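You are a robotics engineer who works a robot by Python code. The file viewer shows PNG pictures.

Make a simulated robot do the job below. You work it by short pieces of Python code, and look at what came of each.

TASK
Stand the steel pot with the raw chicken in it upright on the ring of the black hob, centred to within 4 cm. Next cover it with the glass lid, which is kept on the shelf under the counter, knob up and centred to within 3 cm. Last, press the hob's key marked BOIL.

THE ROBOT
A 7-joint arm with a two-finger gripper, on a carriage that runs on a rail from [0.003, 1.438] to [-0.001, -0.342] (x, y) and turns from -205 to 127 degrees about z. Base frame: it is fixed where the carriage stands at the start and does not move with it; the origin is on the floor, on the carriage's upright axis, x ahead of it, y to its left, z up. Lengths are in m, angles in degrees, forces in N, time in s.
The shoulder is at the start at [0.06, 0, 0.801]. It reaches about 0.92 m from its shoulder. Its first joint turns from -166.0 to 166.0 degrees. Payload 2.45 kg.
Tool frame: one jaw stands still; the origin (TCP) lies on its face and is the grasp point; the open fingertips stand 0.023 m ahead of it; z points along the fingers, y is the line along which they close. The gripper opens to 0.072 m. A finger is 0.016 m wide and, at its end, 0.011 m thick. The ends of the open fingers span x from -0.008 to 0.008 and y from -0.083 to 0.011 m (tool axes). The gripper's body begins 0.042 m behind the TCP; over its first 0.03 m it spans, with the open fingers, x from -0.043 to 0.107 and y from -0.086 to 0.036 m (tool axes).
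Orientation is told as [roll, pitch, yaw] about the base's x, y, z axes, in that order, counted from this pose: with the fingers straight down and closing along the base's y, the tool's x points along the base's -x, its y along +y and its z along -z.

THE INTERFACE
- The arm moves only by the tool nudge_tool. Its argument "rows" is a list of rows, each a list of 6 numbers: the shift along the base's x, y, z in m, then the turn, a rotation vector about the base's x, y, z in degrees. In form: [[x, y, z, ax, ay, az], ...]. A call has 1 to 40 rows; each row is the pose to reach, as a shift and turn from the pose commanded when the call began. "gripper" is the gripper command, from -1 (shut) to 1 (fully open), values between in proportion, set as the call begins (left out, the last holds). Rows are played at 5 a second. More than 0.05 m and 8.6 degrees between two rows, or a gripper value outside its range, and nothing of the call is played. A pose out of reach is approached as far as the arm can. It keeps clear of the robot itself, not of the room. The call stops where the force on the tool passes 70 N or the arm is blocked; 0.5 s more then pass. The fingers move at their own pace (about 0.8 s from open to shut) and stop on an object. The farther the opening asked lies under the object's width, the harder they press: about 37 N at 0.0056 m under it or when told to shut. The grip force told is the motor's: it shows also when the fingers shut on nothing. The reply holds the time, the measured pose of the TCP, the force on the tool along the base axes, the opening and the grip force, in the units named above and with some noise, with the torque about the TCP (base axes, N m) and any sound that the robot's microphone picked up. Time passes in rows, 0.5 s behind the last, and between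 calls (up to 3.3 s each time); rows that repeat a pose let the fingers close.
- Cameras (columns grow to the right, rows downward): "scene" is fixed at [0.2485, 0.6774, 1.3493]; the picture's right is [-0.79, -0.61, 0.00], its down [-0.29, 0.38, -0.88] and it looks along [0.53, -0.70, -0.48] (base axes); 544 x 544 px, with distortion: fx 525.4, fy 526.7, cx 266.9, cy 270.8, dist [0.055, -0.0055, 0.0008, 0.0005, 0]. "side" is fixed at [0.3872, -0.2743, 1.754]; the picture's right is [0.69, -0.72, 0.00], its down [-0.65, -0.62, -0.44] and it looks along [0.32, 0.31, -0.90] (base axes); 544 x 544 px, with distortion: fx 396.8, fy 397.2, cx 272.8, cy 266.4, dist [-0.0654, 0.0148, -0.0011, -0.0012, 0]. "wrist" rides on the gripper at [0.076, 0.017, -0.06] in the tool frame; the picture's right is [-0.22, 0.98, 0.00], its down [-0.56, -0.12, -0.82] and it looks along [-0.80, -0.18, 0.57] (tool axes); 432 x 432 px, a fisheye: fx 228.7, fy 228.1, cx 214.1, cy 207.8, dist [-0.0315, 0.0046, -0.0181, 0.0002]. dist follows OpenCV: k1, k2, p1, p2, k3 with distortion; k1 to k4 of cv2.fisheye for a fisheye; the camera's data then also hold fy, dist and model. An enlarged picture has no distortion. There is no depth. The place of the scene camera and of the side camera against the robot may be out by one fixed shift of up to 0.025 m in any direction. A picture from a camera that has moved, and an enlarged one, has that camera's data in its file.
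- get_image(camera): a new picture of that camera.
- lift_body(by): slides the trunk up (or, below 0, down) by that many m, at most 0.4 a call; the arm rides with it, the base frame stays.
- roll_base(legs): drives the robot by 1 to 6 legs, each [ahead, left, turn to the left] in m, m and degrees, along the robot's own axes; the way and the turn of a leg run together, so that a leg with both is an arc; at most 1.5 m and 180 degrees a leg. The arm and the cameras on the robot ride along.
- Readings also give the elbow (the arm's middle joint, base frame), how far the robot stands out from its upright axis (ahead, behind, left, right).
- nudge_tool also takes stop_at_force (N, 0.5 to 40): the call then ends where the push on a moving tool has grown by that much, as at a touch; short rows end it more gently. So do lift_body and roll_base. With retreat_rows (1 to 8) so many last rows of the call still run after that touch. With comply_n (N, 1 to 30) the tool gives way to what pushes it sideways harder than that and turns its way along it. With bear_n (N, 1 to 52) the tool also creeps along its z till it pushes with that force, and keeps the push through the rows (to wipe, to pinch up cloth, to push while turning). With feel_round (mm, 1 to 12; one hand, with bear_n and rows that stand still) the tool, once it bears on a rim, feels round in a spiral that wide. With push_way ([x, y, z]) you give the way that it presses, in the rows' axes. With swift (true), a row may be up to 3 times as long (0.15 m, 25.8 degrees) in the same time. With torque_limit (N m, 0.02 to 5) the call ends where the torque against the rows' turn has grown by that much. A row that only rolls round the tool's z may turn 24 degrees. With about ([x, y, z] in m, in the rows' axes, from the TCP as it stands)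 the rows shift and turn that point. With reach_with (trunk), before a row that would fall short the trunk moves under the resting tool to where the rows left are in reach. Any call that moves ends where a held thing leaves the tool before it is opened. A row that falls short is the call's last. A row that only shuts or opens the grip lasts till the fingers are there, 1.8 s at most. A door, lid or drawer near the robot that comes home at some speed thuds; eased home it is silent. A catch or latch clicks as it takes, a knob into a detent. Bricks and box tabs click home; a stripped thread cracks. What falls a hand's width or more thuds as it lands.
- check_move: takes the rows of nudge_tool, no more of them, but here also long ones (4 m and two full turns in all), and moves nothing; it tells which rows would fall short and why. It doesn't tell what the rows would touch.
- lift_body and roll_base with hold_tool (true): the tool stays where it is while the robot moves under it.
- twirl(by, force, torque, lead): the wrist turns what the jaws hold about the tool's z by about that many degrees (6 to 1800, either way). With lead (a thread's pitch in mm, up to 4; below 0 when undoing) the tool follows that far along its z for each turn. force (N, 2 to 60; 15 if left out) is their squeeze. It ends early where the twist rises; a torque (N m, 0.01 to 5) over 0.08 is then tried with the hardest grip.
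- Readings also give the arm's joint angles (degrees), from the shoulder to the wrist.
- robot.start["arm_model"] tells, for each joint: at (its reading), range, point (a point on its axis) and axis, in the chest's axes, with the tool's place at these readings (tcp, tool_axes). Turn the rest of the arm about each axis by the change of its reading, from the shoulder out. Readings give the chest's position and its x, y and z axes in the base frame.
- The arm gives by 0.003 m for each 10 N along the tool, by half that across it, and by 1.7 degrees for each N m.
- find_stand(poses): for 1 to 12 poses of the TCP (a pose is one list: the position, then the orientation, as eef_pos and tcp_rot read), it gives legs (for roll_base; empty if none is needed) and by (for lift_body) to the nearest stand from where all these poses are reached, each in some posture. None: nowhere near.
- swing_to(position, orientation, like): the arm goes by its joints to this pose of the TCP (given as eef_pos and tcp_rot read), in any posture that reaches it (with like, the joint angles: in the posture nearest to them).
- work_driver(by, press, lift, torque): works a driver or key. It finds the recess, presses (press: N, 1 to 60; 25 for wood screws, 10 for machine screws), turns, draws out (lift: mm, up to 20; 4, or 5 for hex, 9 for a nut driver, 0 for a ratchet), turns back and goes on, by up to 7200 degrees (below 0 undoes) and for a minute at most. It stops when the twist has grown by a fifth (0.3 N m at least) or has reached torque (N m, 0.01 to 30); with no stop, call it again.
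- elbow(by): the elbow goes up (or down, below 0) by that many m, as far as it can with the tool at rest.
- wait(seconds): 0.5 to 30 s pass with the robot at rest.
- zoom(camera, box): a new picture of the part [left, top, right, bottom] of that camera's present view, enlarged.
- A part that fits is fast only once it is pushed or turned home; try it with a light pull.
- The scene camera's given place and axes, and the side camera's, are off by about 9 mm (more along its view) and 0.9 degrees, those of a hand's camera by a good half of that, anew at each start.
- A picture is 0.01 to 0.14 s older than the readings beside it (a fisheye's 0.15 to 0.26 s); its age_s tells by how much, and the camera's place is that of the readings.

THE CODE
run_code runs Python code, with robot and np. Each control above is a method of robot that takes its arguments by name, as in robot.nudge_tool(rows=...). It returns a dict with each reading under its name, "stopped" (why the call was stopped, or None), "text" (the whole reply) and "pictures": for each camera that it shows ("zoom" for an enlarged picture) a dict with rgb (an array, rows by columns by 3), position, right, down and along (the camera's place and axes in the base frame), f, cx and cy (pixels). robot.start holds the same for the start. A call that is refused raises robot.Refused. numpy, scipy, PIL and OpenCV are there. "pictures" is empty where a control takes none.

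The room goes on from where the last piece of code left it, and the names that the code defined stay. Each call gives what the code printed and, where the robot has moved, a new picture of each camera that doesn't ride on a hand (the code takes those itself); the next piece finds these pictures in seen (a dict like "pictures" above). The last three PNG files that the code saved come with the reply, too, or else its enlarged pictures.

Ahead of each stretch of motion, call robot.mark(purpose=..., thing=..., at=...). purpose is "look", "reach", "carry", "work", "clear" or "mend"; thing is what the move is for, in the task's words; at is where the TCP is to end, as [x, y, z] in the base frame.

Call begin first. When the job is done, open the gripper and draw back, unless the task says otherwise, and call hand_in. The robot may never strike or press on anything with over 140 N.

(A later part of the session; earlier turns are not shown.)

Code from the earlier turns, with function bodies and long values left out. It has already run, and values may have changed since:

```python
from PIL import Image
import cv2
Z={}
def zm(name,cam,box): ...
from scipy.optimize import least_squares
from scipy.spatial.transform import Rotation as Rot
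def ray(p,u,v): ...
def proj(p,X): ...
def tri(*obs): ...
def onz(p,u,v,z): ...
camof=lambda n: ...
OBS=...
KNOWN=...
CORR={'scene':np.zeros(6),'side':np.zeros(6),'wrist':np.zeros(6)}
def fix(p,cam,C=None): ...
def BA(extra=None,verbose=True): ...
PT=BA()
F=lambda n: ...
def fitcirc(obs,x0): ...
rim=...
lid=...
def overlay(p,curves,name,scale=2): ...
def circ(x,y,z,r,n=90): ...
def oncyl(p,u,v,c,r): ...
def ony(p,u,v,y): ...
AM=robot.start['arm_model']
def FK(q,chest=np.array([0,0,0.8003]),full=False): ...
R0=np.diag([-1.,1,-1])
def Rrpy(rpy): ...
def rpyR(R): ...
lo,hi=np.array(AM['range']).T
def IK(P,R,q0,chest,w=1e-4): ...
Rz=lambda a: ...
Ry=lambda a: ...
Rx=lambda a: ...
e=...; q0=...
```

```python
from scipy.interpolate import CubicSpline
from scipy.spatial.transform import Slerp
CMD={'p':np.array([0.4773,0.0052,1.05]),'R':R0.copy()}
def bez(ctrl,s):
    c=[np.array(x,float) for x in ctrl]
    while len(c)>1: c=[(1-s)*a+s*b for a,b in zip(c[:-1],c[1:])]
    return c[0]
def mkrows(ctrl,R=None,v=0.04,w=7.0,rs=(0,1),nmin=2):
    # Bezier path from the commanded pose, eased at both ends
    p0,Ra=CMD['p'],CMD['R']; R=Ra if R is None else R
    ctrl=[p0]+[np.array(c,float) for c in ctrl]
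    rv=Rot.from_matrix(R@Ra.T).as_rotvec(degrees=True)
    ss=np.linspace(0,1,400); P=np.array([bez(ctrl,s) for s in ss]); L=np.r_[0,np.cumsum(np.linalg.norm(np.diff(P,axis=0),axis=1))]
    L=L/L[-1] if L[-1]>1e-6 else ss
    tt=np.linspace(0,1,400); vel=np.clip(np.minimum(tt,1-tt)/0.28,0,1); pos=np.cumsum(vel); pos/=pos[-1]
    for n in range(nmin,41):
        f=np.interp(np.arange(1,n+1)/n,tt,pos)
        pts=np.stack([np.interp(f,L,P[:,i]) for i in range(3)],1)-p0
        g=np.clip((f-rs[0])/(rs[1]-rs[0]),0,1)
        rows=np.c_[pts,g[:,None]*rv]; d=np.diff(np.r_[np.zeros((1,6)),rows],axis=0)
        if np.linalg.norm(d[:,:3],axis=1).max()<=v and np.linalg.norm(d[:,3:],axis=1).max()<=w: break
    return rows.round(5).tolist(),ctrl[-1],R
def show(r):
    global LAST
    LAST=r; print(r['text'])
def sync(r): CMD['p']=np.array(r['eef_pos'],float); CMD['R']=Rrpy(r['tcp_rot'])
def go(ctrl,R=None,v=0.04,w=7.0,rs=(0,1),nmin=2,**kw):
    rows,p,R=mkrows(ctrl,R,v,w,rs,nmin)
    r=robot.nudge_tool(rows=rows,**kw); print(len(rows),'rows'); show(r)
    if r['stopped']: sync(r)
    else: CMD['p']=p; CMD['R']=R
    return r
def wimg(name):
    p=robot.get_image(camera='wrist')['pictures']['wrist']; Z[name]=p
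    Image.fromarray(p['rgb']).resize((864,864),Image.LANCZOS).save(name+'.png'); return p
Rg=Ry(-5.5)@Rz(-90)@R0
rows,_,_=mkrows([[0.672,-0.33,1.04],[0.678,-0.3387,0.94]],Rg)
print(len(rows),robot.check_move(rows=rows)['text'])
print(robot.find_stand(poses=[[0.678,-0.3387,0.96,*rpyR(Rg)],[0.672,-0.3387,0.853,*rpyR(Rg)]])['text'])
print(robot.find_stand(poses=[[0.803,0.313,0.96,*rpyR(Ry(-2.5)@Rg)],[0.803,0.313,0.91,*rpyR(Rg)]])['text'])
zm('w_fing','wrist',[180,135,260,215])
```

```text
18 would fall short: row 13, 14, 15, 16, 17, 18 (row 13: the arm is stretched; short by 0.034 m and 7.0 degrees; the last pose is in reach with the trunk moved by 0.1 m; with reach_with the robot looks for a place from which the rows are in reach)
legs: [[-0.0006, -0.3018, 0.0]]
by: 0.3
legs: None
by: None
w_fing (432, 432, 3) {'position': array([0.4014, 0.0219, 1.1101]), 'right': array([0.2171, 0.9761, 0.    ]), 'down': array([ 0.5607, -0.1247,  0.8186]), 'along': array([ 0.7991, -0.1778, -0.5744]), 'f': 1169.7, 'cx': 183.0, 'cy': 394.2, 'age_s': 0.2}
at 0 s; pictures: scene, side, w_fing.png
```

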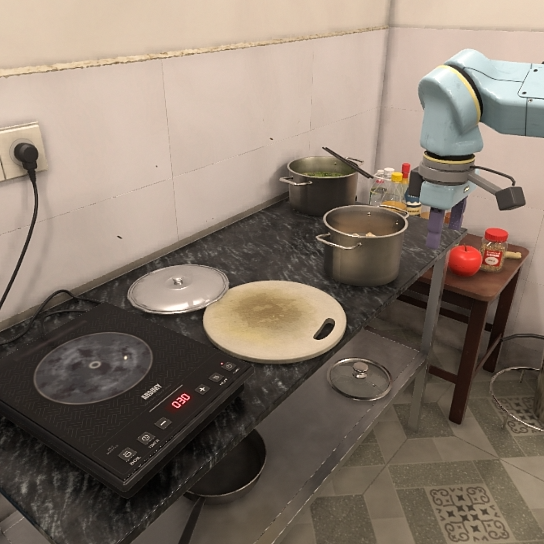

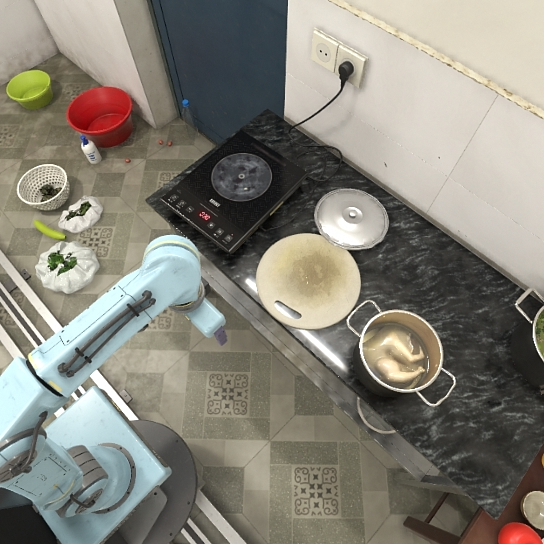

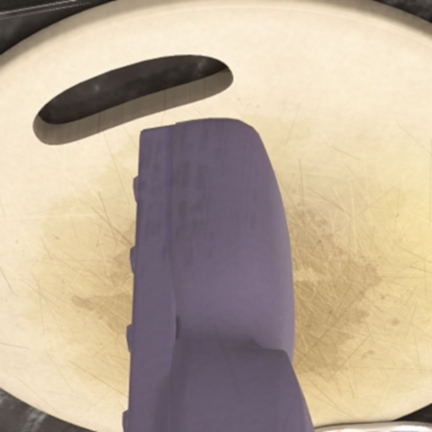

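```python
def chk(poses):
    rows=[[*(np.array(p)-CMD['p']),*Rot.from_matrix(R@CMD['R'].T).as_rotvec(degrees=True)] for p,R in poses]
    try: return robot.check_move(rows=[[float(x) for x in r] for r in rows])['text']
    except robot.Refused as e: return 'REF '+str(e)
for trunk in (1.0,1.05,1.1):
    dz=0.8-trunk
    print(trunk,chk([([0.68,0,0.97+dz],Ry(-2.5)@Rg),([0.803,0,0.96+dz],Ry(-2.5)@Rg),([0.803,0,0.912+dz],Rg),([0.81,0,0.912+dz],Rg),([0.80,0,0.99+dz],Rg)]))
for th,az in ((45,15),(50,15),(55,15),(50,25)):
    Rl=Rz(az)@Ry(-th)@Rz(-180)@R0
    print(th,az,chk([([0.68,0,0.9],Rg),([0.75,0,0.85],Rl),([0.885,0,0.84],Rl),([0.885,0,0.785],Rl)]))
print(proj(Z['w_fing'],np.array([[0.4773-0.008,0.0052,1.027],[0.4773-0.008,0.0162,1.027]])),proj(Z['w_pot'],np.array([[0.4773-0.008,0.0052-0.072,1.027],[0.4773+0.008,0.0052-0.072,1.027]])))
print(proj(F('w_fing'),np.array([[0.4773-0.008,0.0052,1.027],[0.4773-0.008,0.0162,1.027]])),proj(F('w_pot'),np.array([[0.4773-0.008,0.0052-0.072,1.027],[0.4773+0.008,0.0052-0.072,1.027]])))
```

```text
1.0 would fall short: row 4, 5 (row 4: the arm is stretched; short by 0.006 m and 0.0 degrees; the last pose is in reach with the trunk moved by 0.05 m; with reach_with the robot looks for a place from which the rows are in reach)
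1.05 every row is in reach
1.1 every row is in reach
45 15 every row is in reach
50 15 every row is in reach
55 15 every row is in reach
50 25 every row is in reach
[[165.6176  83.5939]
 [287.2154  62.1196]] [[211.7393 100.3033]
 [260.2871 147.7711]]
[[161.213  126.6909]
 [284.0577 106.1997]] [[206.7689 118.2157]
 [256.0628 164.4324]]
at 0 s; pictures: scene, side
```

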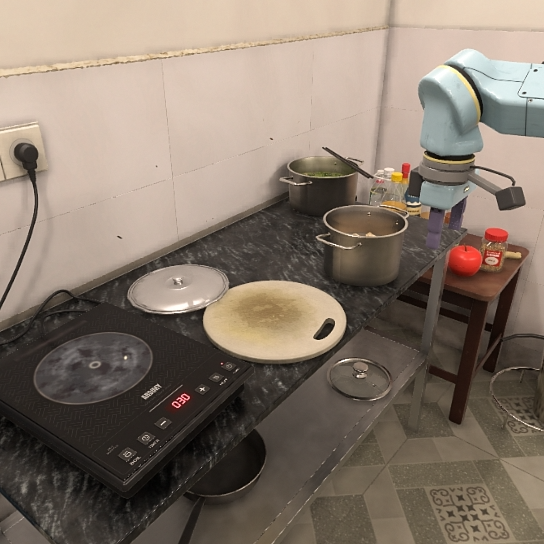

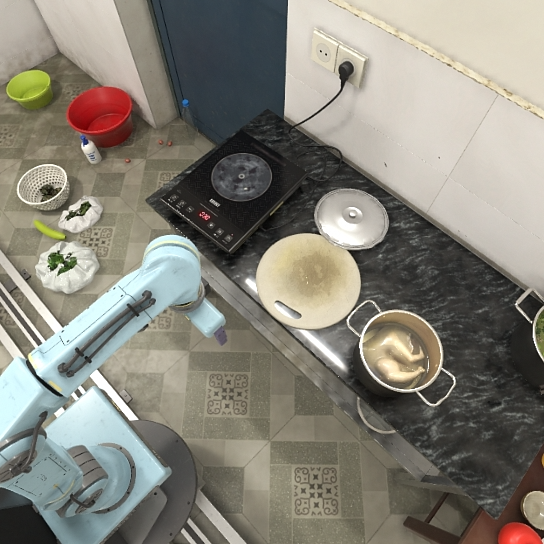

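```python
KNOWN+=[('w_fing',141,129,[0.4693,0.0052,1.027]),('w_pot',195,119,[0.4693,-0.0667,1.027]),('w_pot',242,161,[0.4853,-0.0667,1.027])]
PT=BA(verbose=False); print({k:PT[k] for k in ('boil','ring','knob')})
RIMOBS={'side_pot':[(101,250),(250,102),(446,300),(300,442),(190,112),(105,213),(441,342),(335,438),(140,364),(399,178)],
 'scene_pot':[(83,178),(466,200),(260,114),(300,262)],'w_pot':[(349,274),(280,307),(230,300)]}
rim,e=fitcirc(RIMOBS,rim); print(rim,e)
robot.mark(purpose='reach',thing='steel pot with the raw chicken',at=[0.672,-0.339,0.853])
r=robot.lift_body(by=0.26,hold_tool=True); show(r); sync(r)
pre=[rim[0]-0.0893+0.007,rim[1],0.925]
ctrl=[[0.66,-0.32,1.04],pre]
t=robot.check_move(rows=mkrows(ctrl,Rg)[0])['text']; print(t)
if 'every row' in t:
    go(ctrl,Rg,gripper=0.0,rs=(0,0.9))
    wimg('w_pre')
```

```text
{'scene': array([-0.0022, -0.0024,  0.0003,  0.0044, -0.0086,  0.0003]), 'side': array([ 0.0066, -0.0016, -0.0029,  0.001 ,  0.0059,  0.0036]), 'wrist': array([ 0.0024, -0.0043,  0.0022,  0.0014, -0.0004, -0.0048])} 7.934321346146592
{'boil': array([0.6988, 0.4013, 0.8144]), 'ring': array([0.8887, 0.3138, 0.8133]), 'knob': array([ 0.7864, -0.4458,  0.3769])}
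[ 0.7591 -0.3374  0.8782  0.0953] 0.004337220413488774
time: 4.2
eef_pos: [0.4791, 0.0054, 1.0495]
tcp_rot: [0.0, 0.0, 0.0]
wrist_force: [-0.1, -1.0, 0.5]
wrist_torque: [-0.03, -0.03, 0.02]
grip_width: 0.0719
grip_force: 0.0
joint angles: [-1.0, 18.0, -0.3, 117.0, -13.7, 52.5, -13.4]
elbow: [0.2216, 0.0046, 1.4348]
trunk travel left (down, up): [-0.544, 0.046]
robot x, y, heading: [0.0017, -0.0017, 0.1]
stands out: [0.531, 0.228, 1.648, 0.552]
chest position: [-0.0001, -0.0006, 1.0577]
chest axes: [[1.0, 0.0, -0.0001], [0.0, 1.0, 0.0], [0.0001, 0.0, 1.0]]
every row is in reach
20 rows
time: 8.6
eef_pos: [0.6751, -0.3389, 0.9273]
tcp_rot: [5.6, -0.2, -90.2]
wrist_force: [0.2, -0.3, 0.4]
wrist_torque: [0.0, -0.04, -0.02]
grip_width: 0.0362
grip_force: 0.0
joint angles: [21.3, 63.7, -20.8, 53.3, 4.0, 72.6, 28.8]
elbow: [0.4096, -0.1549, 1.2079]
joints allow a turn about the tool's z of: [170.0, -230.0]
trunk travel left (down, up): [-0.544, 0.046]
robot x, y, heading: [0.0017, -0.0017, 0.1]
stands out: [0.718, 0.228, 1.648, 0.552]
chest position: [-0.0002, -0.0006, 1.0576]
chest axes: [[1.0, 0.0, 0.0], [0.0, 1.0, 0.0], [0.0, 0.0, 1.0]]
at 9 s; pictures: scene, side, w_pre.png
```

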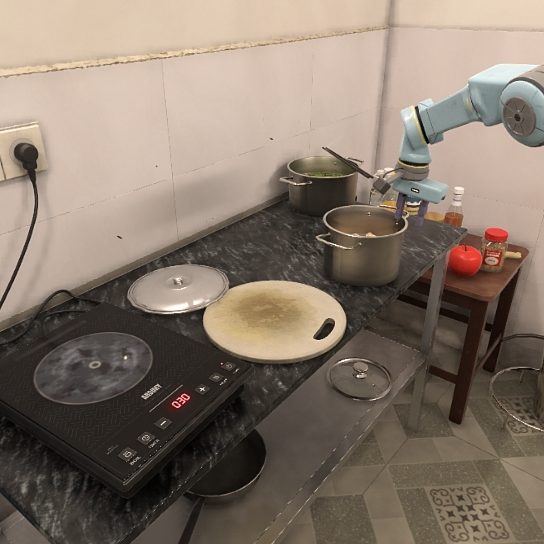

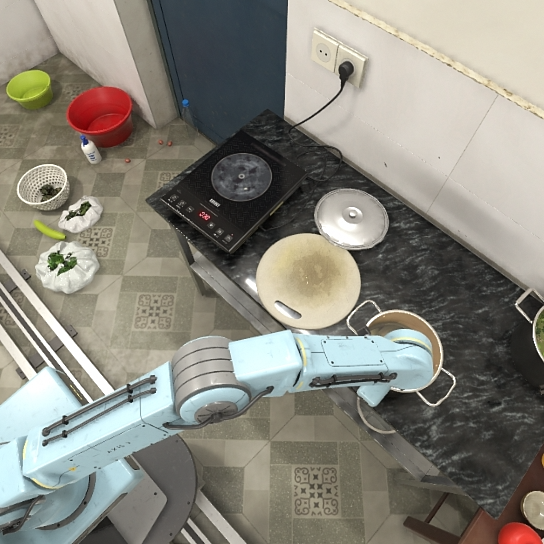

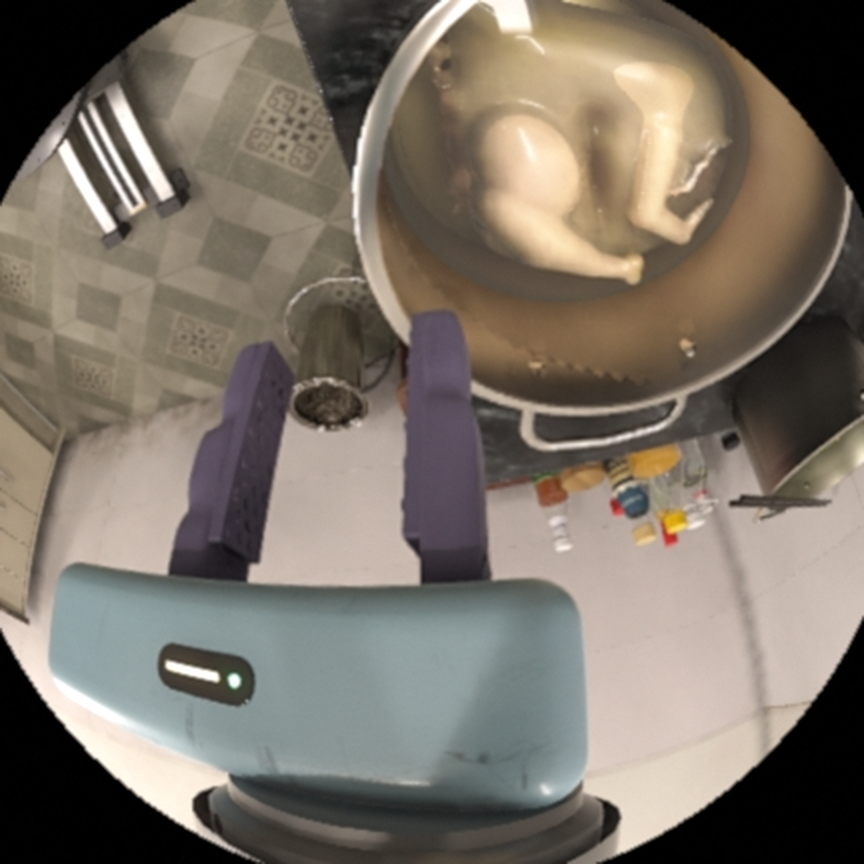

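```python
overlay(F('w_pre'),[circ(*rim,n=200),circ(*rim[:3],0.0893,n=200)],'o1.png')
zm('w_pre_z','wrist',[140,70,260,190])
overlay(F('w_pre_z'),[circ(*rim,n=300),circ(*rim[:3],0.0893,n=300)],'o2.png')
zm('scene_pre','scene',[340,170,450,280])
p,R=np.array(LAST['eef_pos']),Rrpy(LAST['tcp_rot'])
tips=np.array([p+R@[x,y,0.023] for x in(-.008,.008) for y in (0,.011,-.036,-.047)])
overlay(F('scene_pre'),[circ(*rim,n=200),tips],'o3.png')
```

```text
w_pre_z (432, 432, 3) {'position': array([ 0.6855, -0.2613,  0.9878]), 'right': array([ 0.9712, -0.2183,  0.095 ]), 'down': array([-0.2039, -0.5563,  0.8055]), 'along': array([-0.123 , -0.8018, -0.5848]), 'f': 655.1, 'cx': 267.5, 'cy': 482.9, 'age_s': 0.197}
scene_pre (544, 544, 3) {'position': array([0.2485, 0.6774, 1.3493]), 'right': array([-0.7938, -0.6082,  0.    ]), 'down': array([-0.2922,  0.3813, -0.8771]), 'along': array([ 0.5334, -0.6962, -0.4804]), 'f': 2612.7, 'cx': -361.5, 'cy': 498.5, 'age_s': 0.1}
at 9 s; pictures: o2.png, scene_pre.png, o3.png
```

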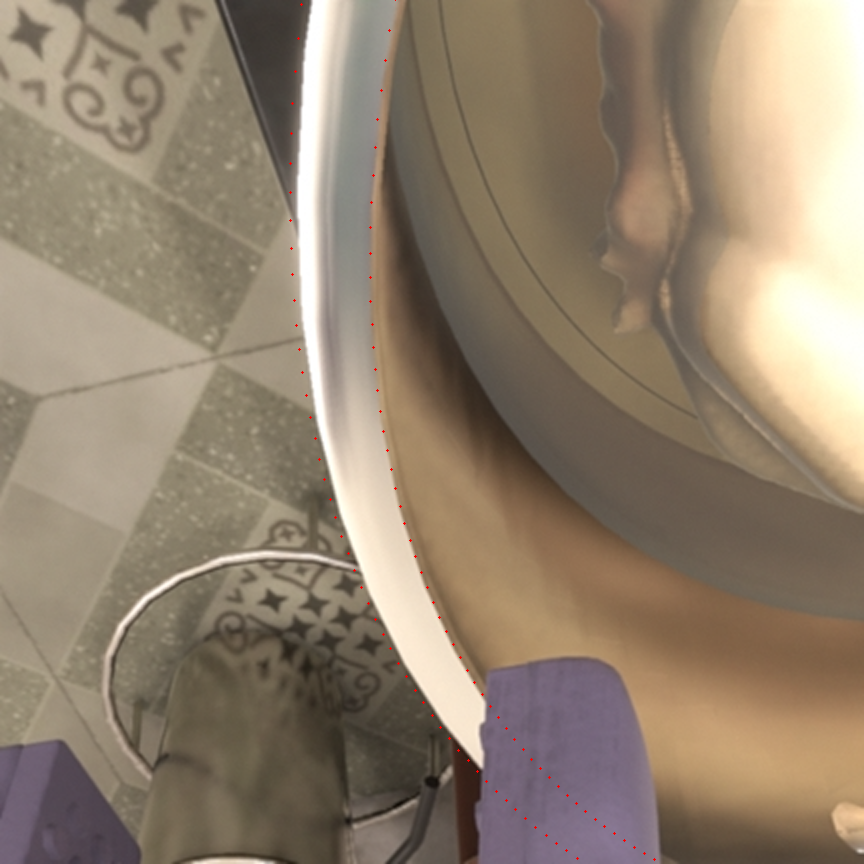

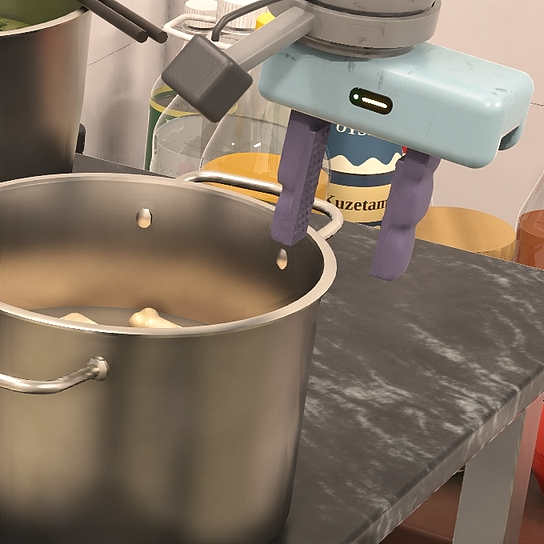

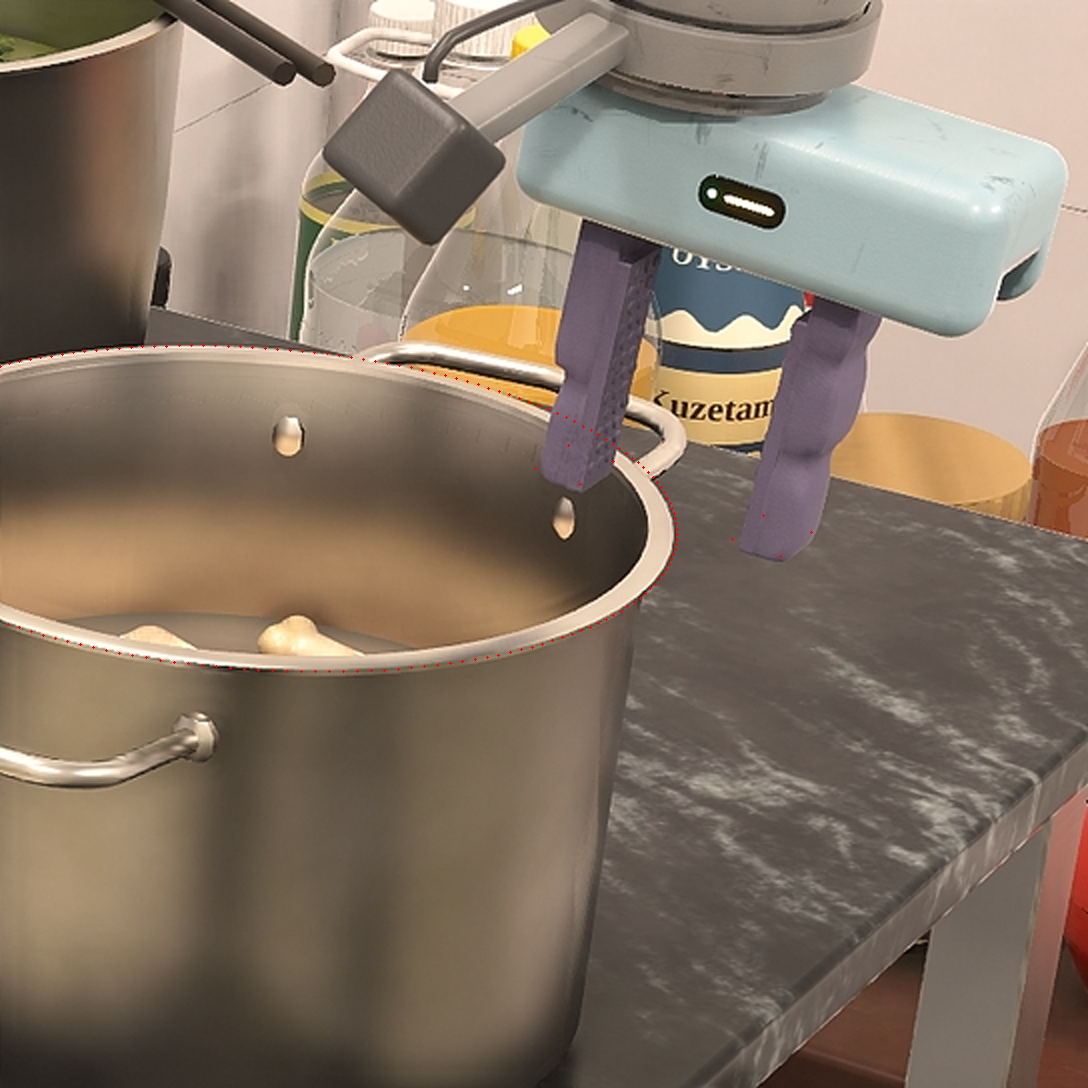

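```python
CMD['p']=np.array([0.6752,-0.3385,0.927])
go([[0.677,-0.3376,0.88],[0.6732,-0.3374,0.8525]],v=0.02)
if not LAST['stopped'] and np.linalg.norm(LAST['wrist_force'])<8:
    show(robot.nudge_tool(rows=[[0,0,0,0,0,0]],gripper=-1))
wimg('w_g'); zm('scene_g','scene',[310,165,440,295])
```

```text
6 rows
time: 10.1
eef_pos: [0.6754, -0.3344, 0.8513]
tcp_rot: [5.5, -0.2, -90.2]
wrist_force: [6.5, -0.3, 2.7]
wrist_torque: [0.0, 0.18, -0.05]
grip_width: 0.0362
grip_force: 0.1
joint angles: [21.4, 69.5, -19.4, 54.0, 7.7, 64.6, 30.8]
elbow: [0.4206, -0.1566, 1.1667]
joints allow a turn about the tool's z of: [170.0, -230.0]
trunk travel left (down, up): [-0.544, 0.046]
robot x, y, heading: [0.0017, -0.0017, 0.1]
stands out: [0.72, 0.228, 1.648, 0.552]
chest position: [0.0, -0.0005, 1.0577]
chest axes: [[1.0, 0.0002, -0.0002], [-0.0002, 1.0, -0.0001], [0.0002, 0.0001, 1.0]]
time: 11.3
eef_pos: [0.6725, -0.3357, 0.8495]
tcp_rot: [3.5, 0.0, -90.3]
wrist_force: [-3.3, -1.2, 1.2]
mean force: [0.97, 0.18, 2.5]
wrist_torque: [0.01, 1.26, 0.02]
grip_width: 0.0027
grip_force: 34.5
joint angles: [21.3, 70.2, -20.1, 52.8, 6.2, 67.3, 30.7]
elbow: [0.4223, -0.1561, 1.162]
joints allow a turn about the tool's z of: [170.0, -230.0]
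trunk travel left (down, up): [-0.544, 0.046]
robot x, y, heading: [0.0017, -0.0017, 0.1]
stands out: [0.723, 0.228, 1.648, 0.552]
chest position: [-0.0003, -0.0007, 1.0576]
chest axes: [[1.0, -0.0003, 0.0001], [0.0003, 1.0, 0.0001], [-0.0001, -0.0001, 1.0]]
scene_g (544, 544, 3) {'position': array([0.2485, 0.6774, 1.3493]), 'right': array([-0.7938, -0.6082,  0.    ]), 'down': array([-0.2922,  0.3813, -0.8771]), 'along': array([ 0.5334, -0.6962, -0.4804]), 'f': 2209.1, 'cx': -179.9, 'cy': 442.5, 'age_s': 0.09}
at 11 s; pictures: scene, side, w_g.png, scene_g.png
```

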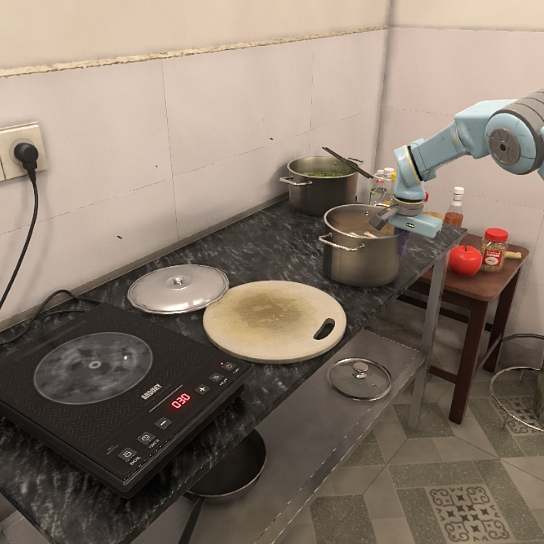

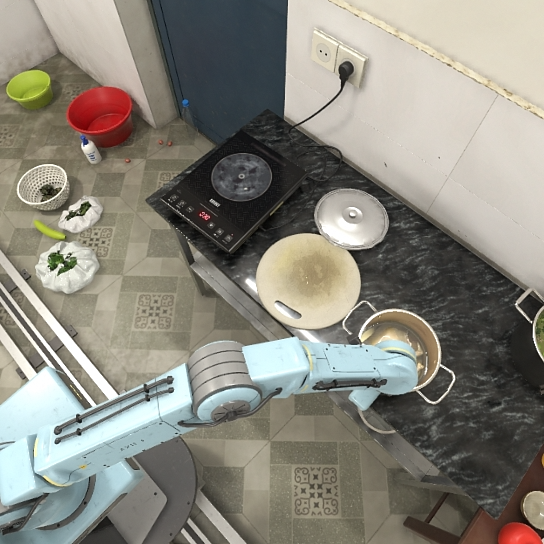

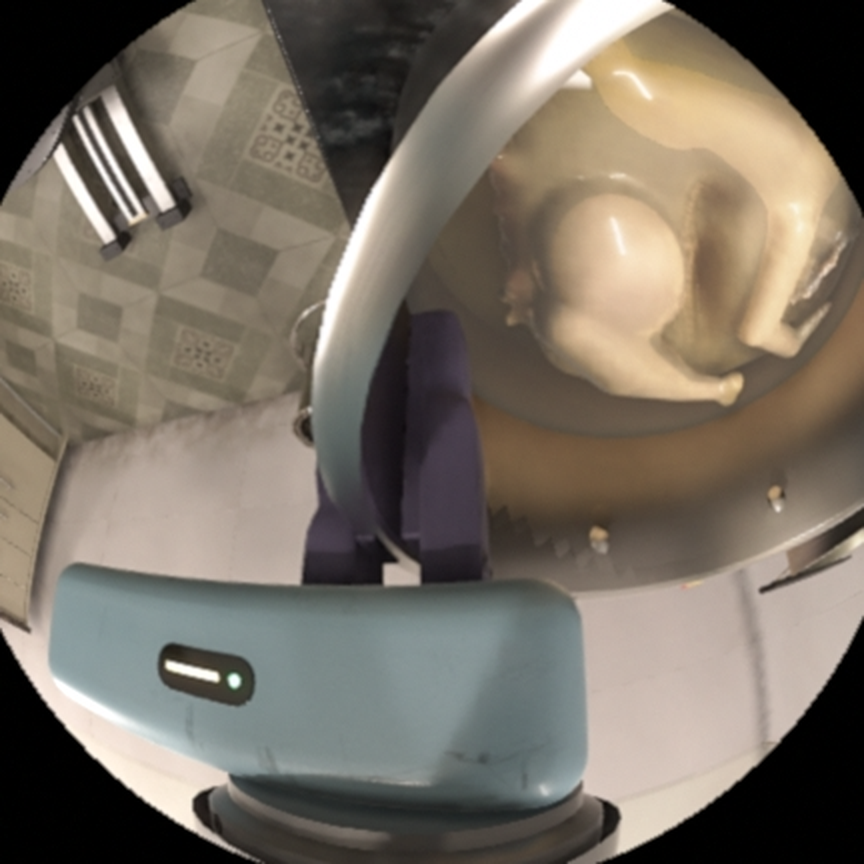

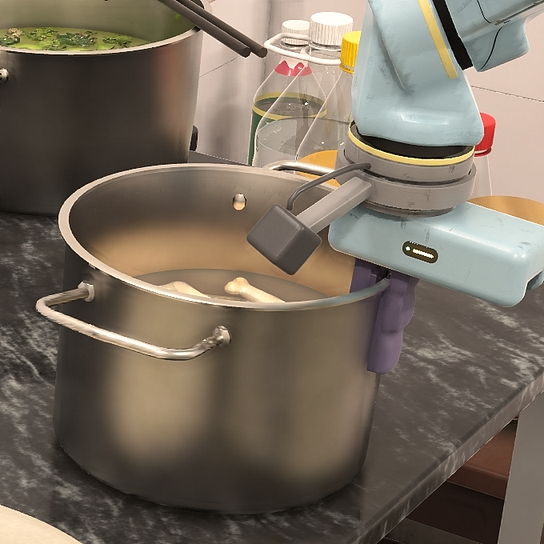

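```python
zm('side_g','side',[335,285,465,415])
def fitring(obs,x0,r=0.095):
    def res(x):
        n=np.array([x[3],x[4],1.]);n/=np.linalg.norm(n);out=[]
        for nm,pts in obs.items():
            p=F(nm)
            for u,v in pts:
                o,d=ray(p,u,v);X=o+d*((x[:3]-o)@n)/(d@n);out.append((np.linalg.norm(X-x[:3])-r))
        return out
    s=least_squares(res,np.r_[x0[:3],0,0]);return s.x[:3],np.degrees(s.x[3:]),np.abs(s.fun).max()
overlay(F('scene_g'),[circ(*rim,n=200)],'o1.png')
overlay(F('side_g'),[circ(*rim,n=200)],'o2.png')
```

```text
side_g (544, 544, 3) {'position': array([ 0.3872, -0.2743,  1.754 ]), 'right': array([ 0.691 , -0.7228,  0.    ]), 'down': array([-0.6482, -0.6197, -0.4425]), 'along': array([ 0.3199,  0.3058, -0.8967]), 'f': 1598.3, 'cx': -251.5, 'cy': -73.0, 'age_s': 0.085}
at 11 s; pictures: side_g.png, o1.png, o2.png
```

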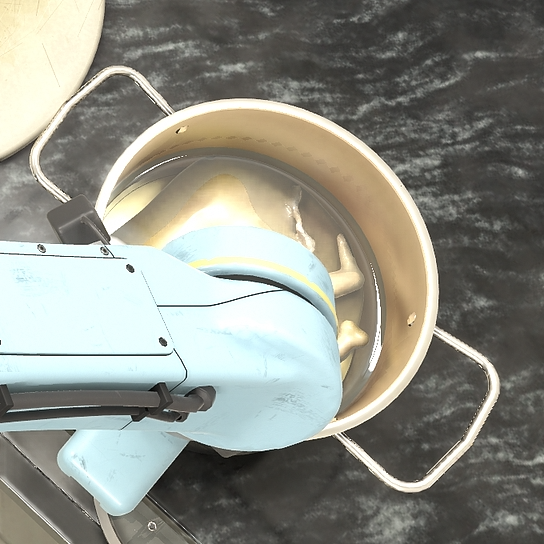

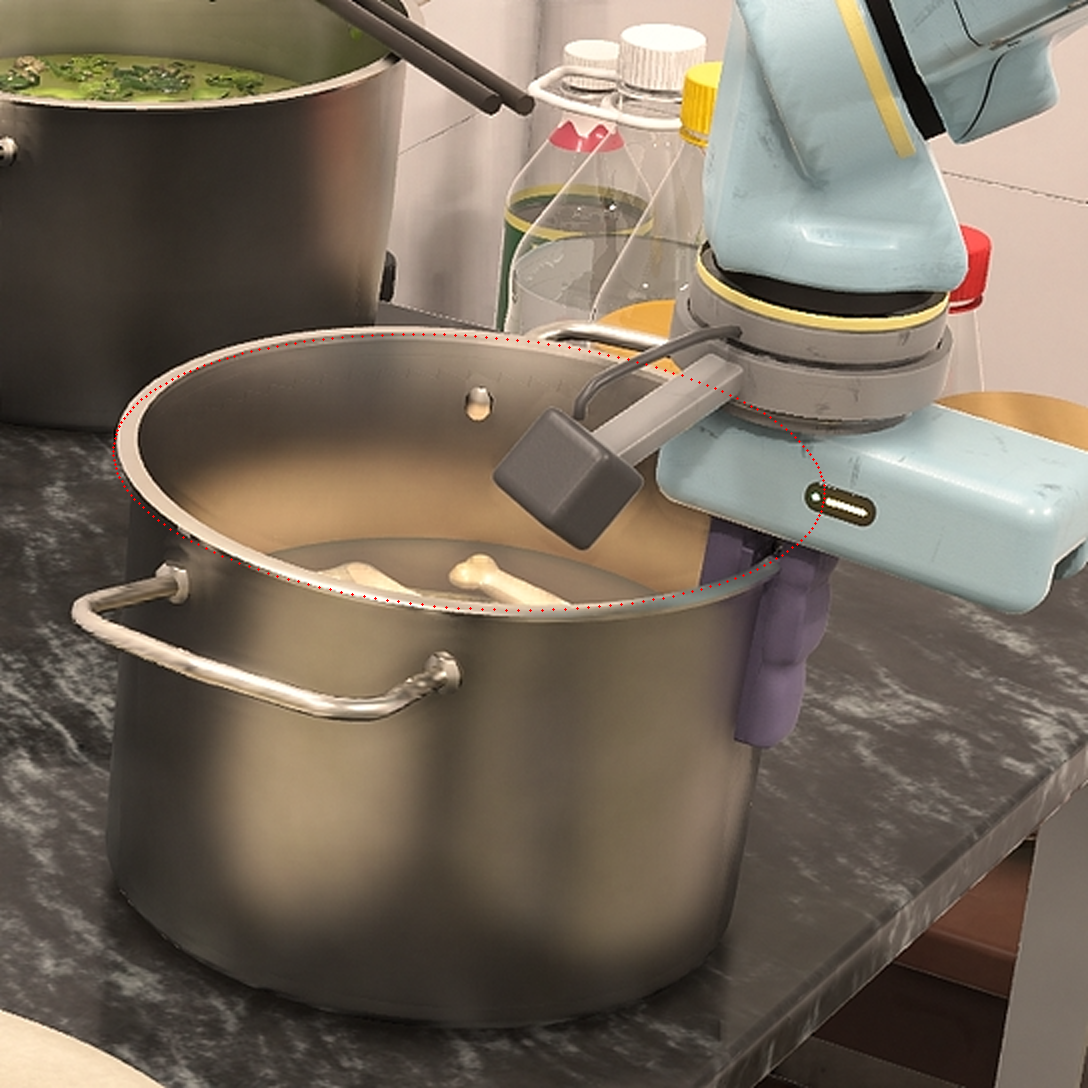

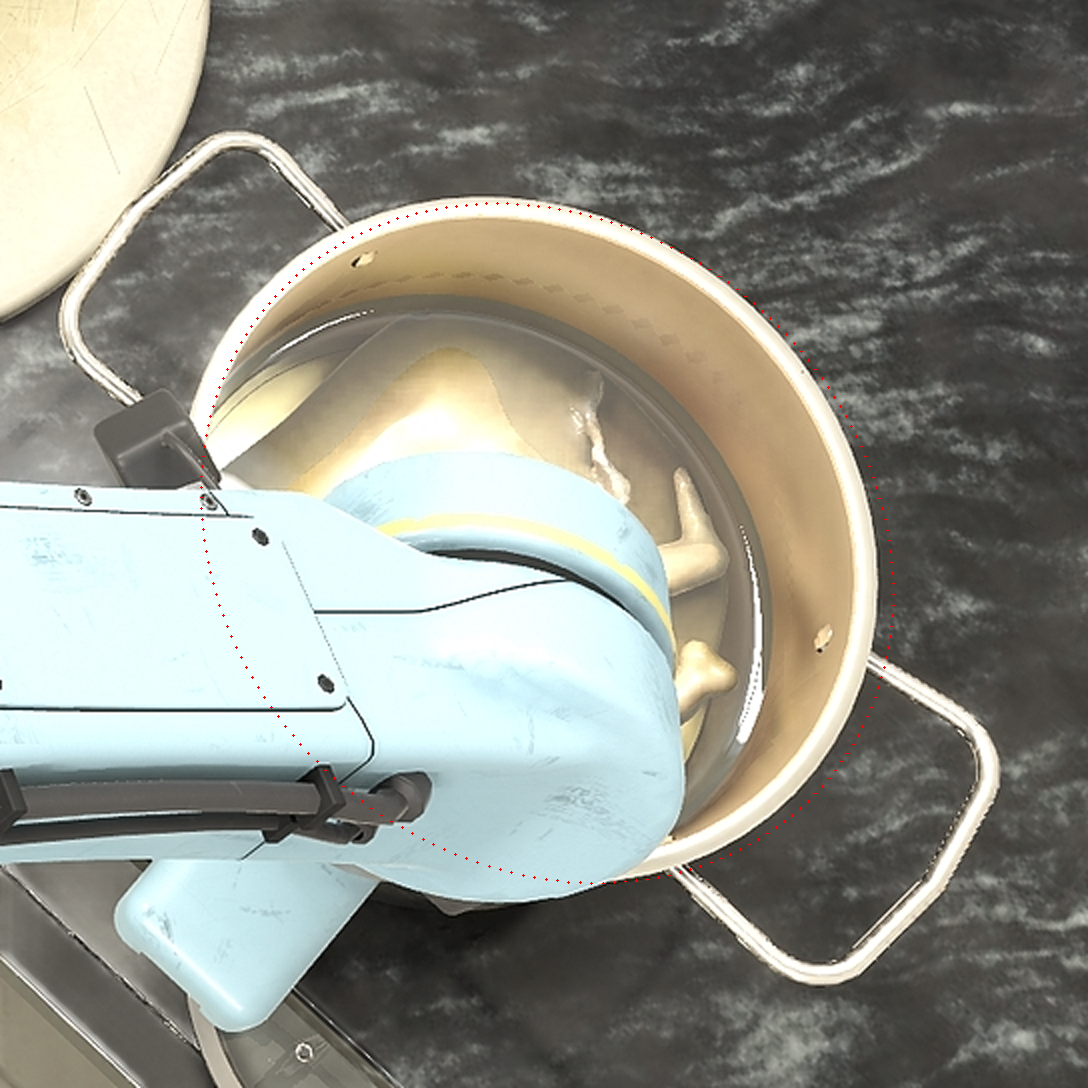

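```python
robot.mark(purpose='carry',thing='steel pot with the raw chicken',at=[0.80,0.314,0.914])
go([[0.6732,-0.3374,0.93],[0.68,-0.32,0.957]],v=0.02)
wimg('w_l'); zm('scene_l','scene',[305,115,455,265])
```

```text
8 rows
time: 13.7
eef_pos: [0.6792, -0.3203, 0.9537]
tcp_rot: [4.5, 0.0, -90.0]
wrist_force: [0.8, -0.4, -12.6]
wrist_torque: [-0.12, 1.16, -0.07]
grip_width: 0.0027
grip_force: 34.6
joint angles: [19.4, 61.3, -21.4, 53.3, 1.7, 76.6, 29.5]
elbow: [0.406, -0.14, 1.222]
joints allow a turn about the tool's z of: [170.0, -230.0]
trunk travel left (down, up): [-0.544, 0.046]
robot x, y, heading: [0.0017, -0.0017, 0.1]
stands out: [0.727, 0.228, 1.648, 0.552]
chest position: [0.0005, -0.0004, 1.058]
chest axes: [[1.0, -0.0002, -0.0008], [0.0002, 1.0, 0.0005], [0.0008, -0.0005, 1.0]]
scene_l (544, 544, 3) {'position': array([0.2485, 0.6774, 1.3493]), 'right': array([-0.7938, -0.6082,  0.    ]), 'down': array([-0.2922,  0.3813, -0.8771]), 'along': array([ 0.5334, -0.6962, -0.4804]), 'f': 1919.8, 'cx': -138.5, 'cy': 565.2, 'age_s': 0.104}
at 15 s; pictures: scene, side, w_l.png, scene_l.png
```

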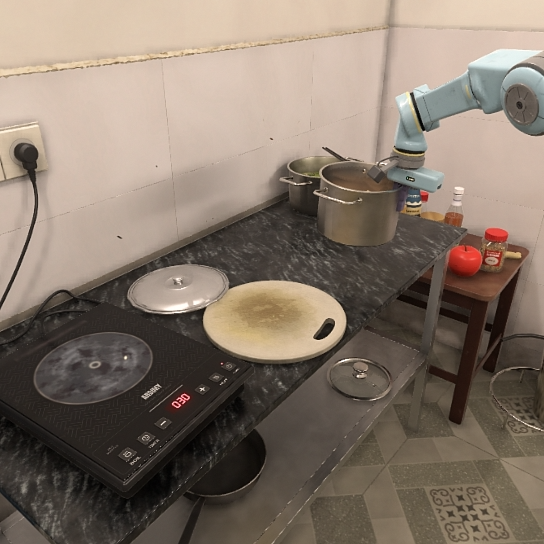

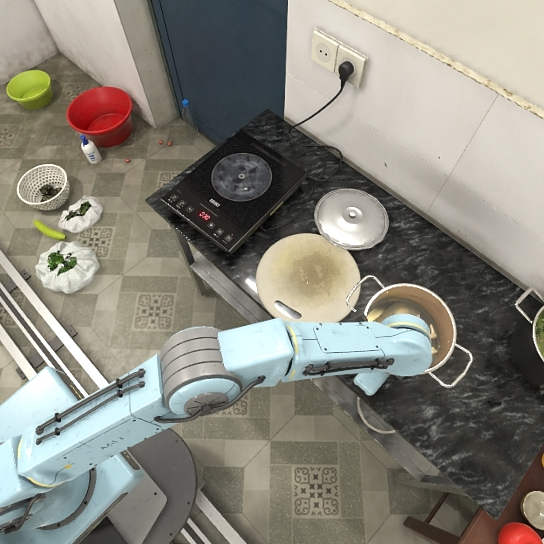

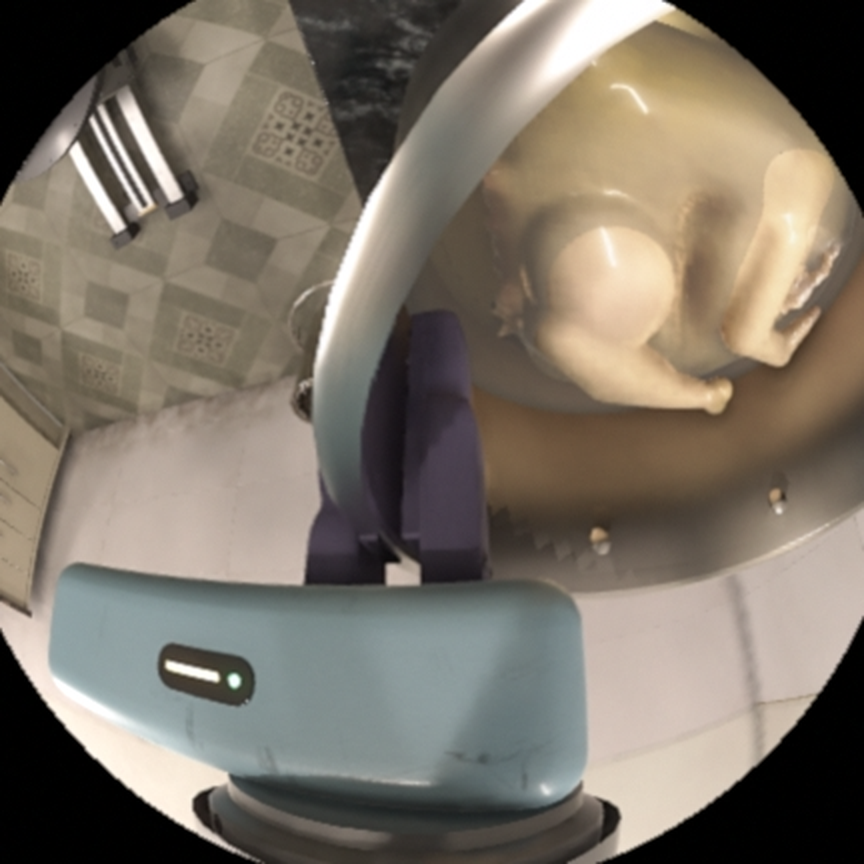

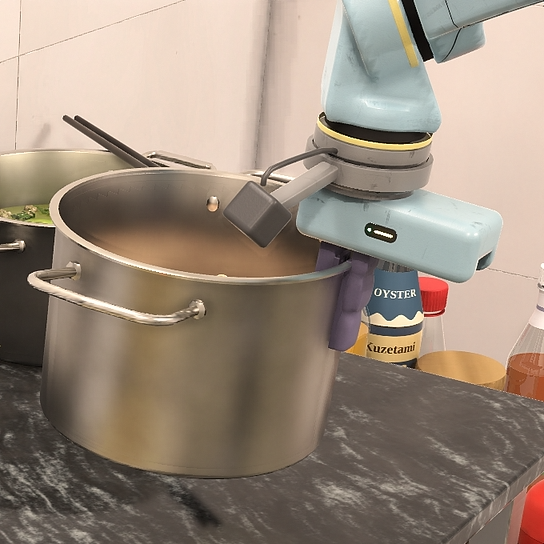

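```python
Z['side_l']=seen['side']
zm('side_lz','side',[345,270,475,400])
pl,Rl_=np.array(LAST['eef_pos']),Rrpy(LAST['tcp_rot'])
print(fitring({'scene_l':[(49,205),(165,167.5),(240,285),(100,258),(320,277),(90,177)],'w_l':[(158,190),(259,2),(200,73),(431,255),(330,296)]},[0.765,-0.32,0.985]))
b0=np.array(LAST['robot x, y, heading'])
r=robot.roll_base(legs=[[0,0.315,0]]); show(r)
b1=np.array(r['robot x, y, heading']); CMD['p']=CMD['p']+np.r_[b1[:2]-b0[:2],0]; print(CMD['p'])
```

```text
side_lz (544, 544, 3) {'position': array([ 0.3872, -0.2743,  1.754 ]), 'right': array([ 0.691 , -0.7228,  0.    ]), 'down': array([-0.6482, -0.6197, -0.4425]), 'along': array([ 0.3199,  0.3058, -0.8967]), 'f': 1595.2, 'cx': -291.1, 'cy': -11.1, 'age_s': 0.083}
(array([ 0.7642, -0.3151,  0.9872]), array([-3.5194,  1.1674]), np.float64(0.0036510329781699463))
time: 21.0
eef_pos: [0.68, 0.0093, 0.9542]
tcp_rot: [5.4, 0.2, -89.9]
wrist_force: [0.6, 0.5, -13.1]
wrist_torque: [0.0, 1.16, 0.08]
grip_width: 0.0034
grip_force: 34.7
joint angles: [19.4, 60.9, -21.0, 54.2, 2.6, 75.2, 29.4]
elbow: [0.4029, 0.189, 1.2215]
trunk travel left (down, up): [-0.542, 0.048]
robot x, y, heading: [-0.0006, 0.3299, -0.3]
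stands out: [0.724, 0.228, 1.32, 0.88]
chest position: [0.0007, 0.3294, 1.0581]
chest axes: [[1.0, -0.0028, -0.0009], [0.0028, 1.0, 0.0001], [0.0009, -0.0002, 1.0]]
[0.6777 0.0116 0.957 ]
at 21 s; pictures: scene, side, side_lz.png
```

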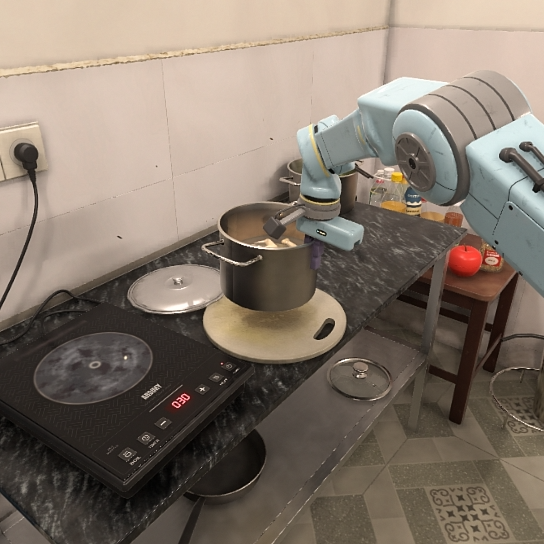

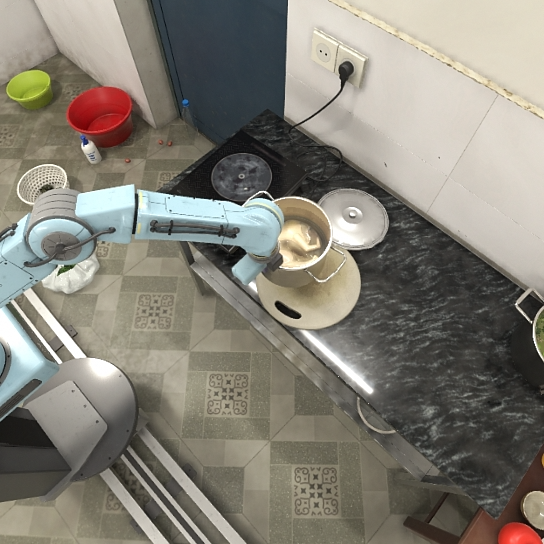

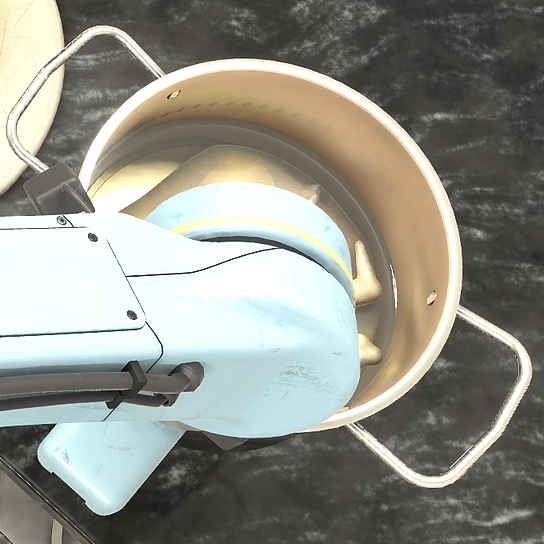

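```python
c,tl,e=fitring({'scene_l':[(49,205),(165,167.5),(240,284),(100,257),(90,177)],'side_lz':[(240,59),(463,270),(161,77),(80,180),(355,422),(390,122),(425,370)]},[0.765,-0.32,0.985]); print(c,tl,e)
n=np.r_[np.radians(tl),1];n/=np.linalg.norm(n)
c_t=Rl_.T@(c-pl); n_t=Rl_.T@n; print(c_t,n_t)
zm('scene_m','scene',[190,180,340,330])
p,R=np.array(LAST['eef_pos']),Rrpy(LAST['tcp_rot'])
def potcurves(p,R):
    a=np.cross(n_t,[1,0,0]);a/=np.linalg.norm(a);b=np.cross(n_t,a);t=np.linspace(0,2*np.pi,120)[:,None]
    return [p+(c_t-h*n_t+r*(np.cos(t)*a+np.sin(t)*b))@R.T for h,r in ((0,0.095),(0.125,0.088))]
overlay(F('scene_m'),potcurves(p,R),'o1.png')
CMD['p']=np.array([0.680,0.0095,0.957])
for tilt in (5.5,3,1.5):
    Rp=Ry(-tilt)@Rz(-90)@R0
    P=PT['ring']-Rp@(c_t-0.126*n_t)
    print(tilt,P,chk([([0.76,0.25,0.957],Rg),(P+[0,0,0.025],Rp),(P,Rp)]))
```

```text
[ 0.7633 -0.3163  0.9866] [-3.4032  0.6388] 0.0026320076947303622
[ 0.004   0.0864 -0.0262] [ 0.0111  0.0192 -0.9998]
scene_m (544, 544, 3) {'position': array([0.2485, 0.6774, 1.3493]), 'right': array([-0.7938, -0.6082,  0.    ]), 'down': array([-0.2922,  0.3813, -0.8771]), 'along': array([ 0.5334, -0.6962, -0.4804]), 'f': 1908.4, 'cx': 278.8, 'cy': 329.1, 'age_s': 0.101}
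5.5 [0.7955 0.3112 0.9046] every row is in reach
3 [0.7996 0.3112 0.9085] every row is in reach
1.5 [0.8021 0.3112 0.9108] would fall short: row 2 (row 2: the arm is stretched; short by 0.005 m and 0.0 degrees; no clear posture reaches the last pose from here; it does with the tool turned by [21.0, -21.0, 0.0] degrees about the base axes; with reach_with the robot looks for a place from which the rows are in reach)
at 28 s; pictures: scene, side, scene_m.png, o1.png
```

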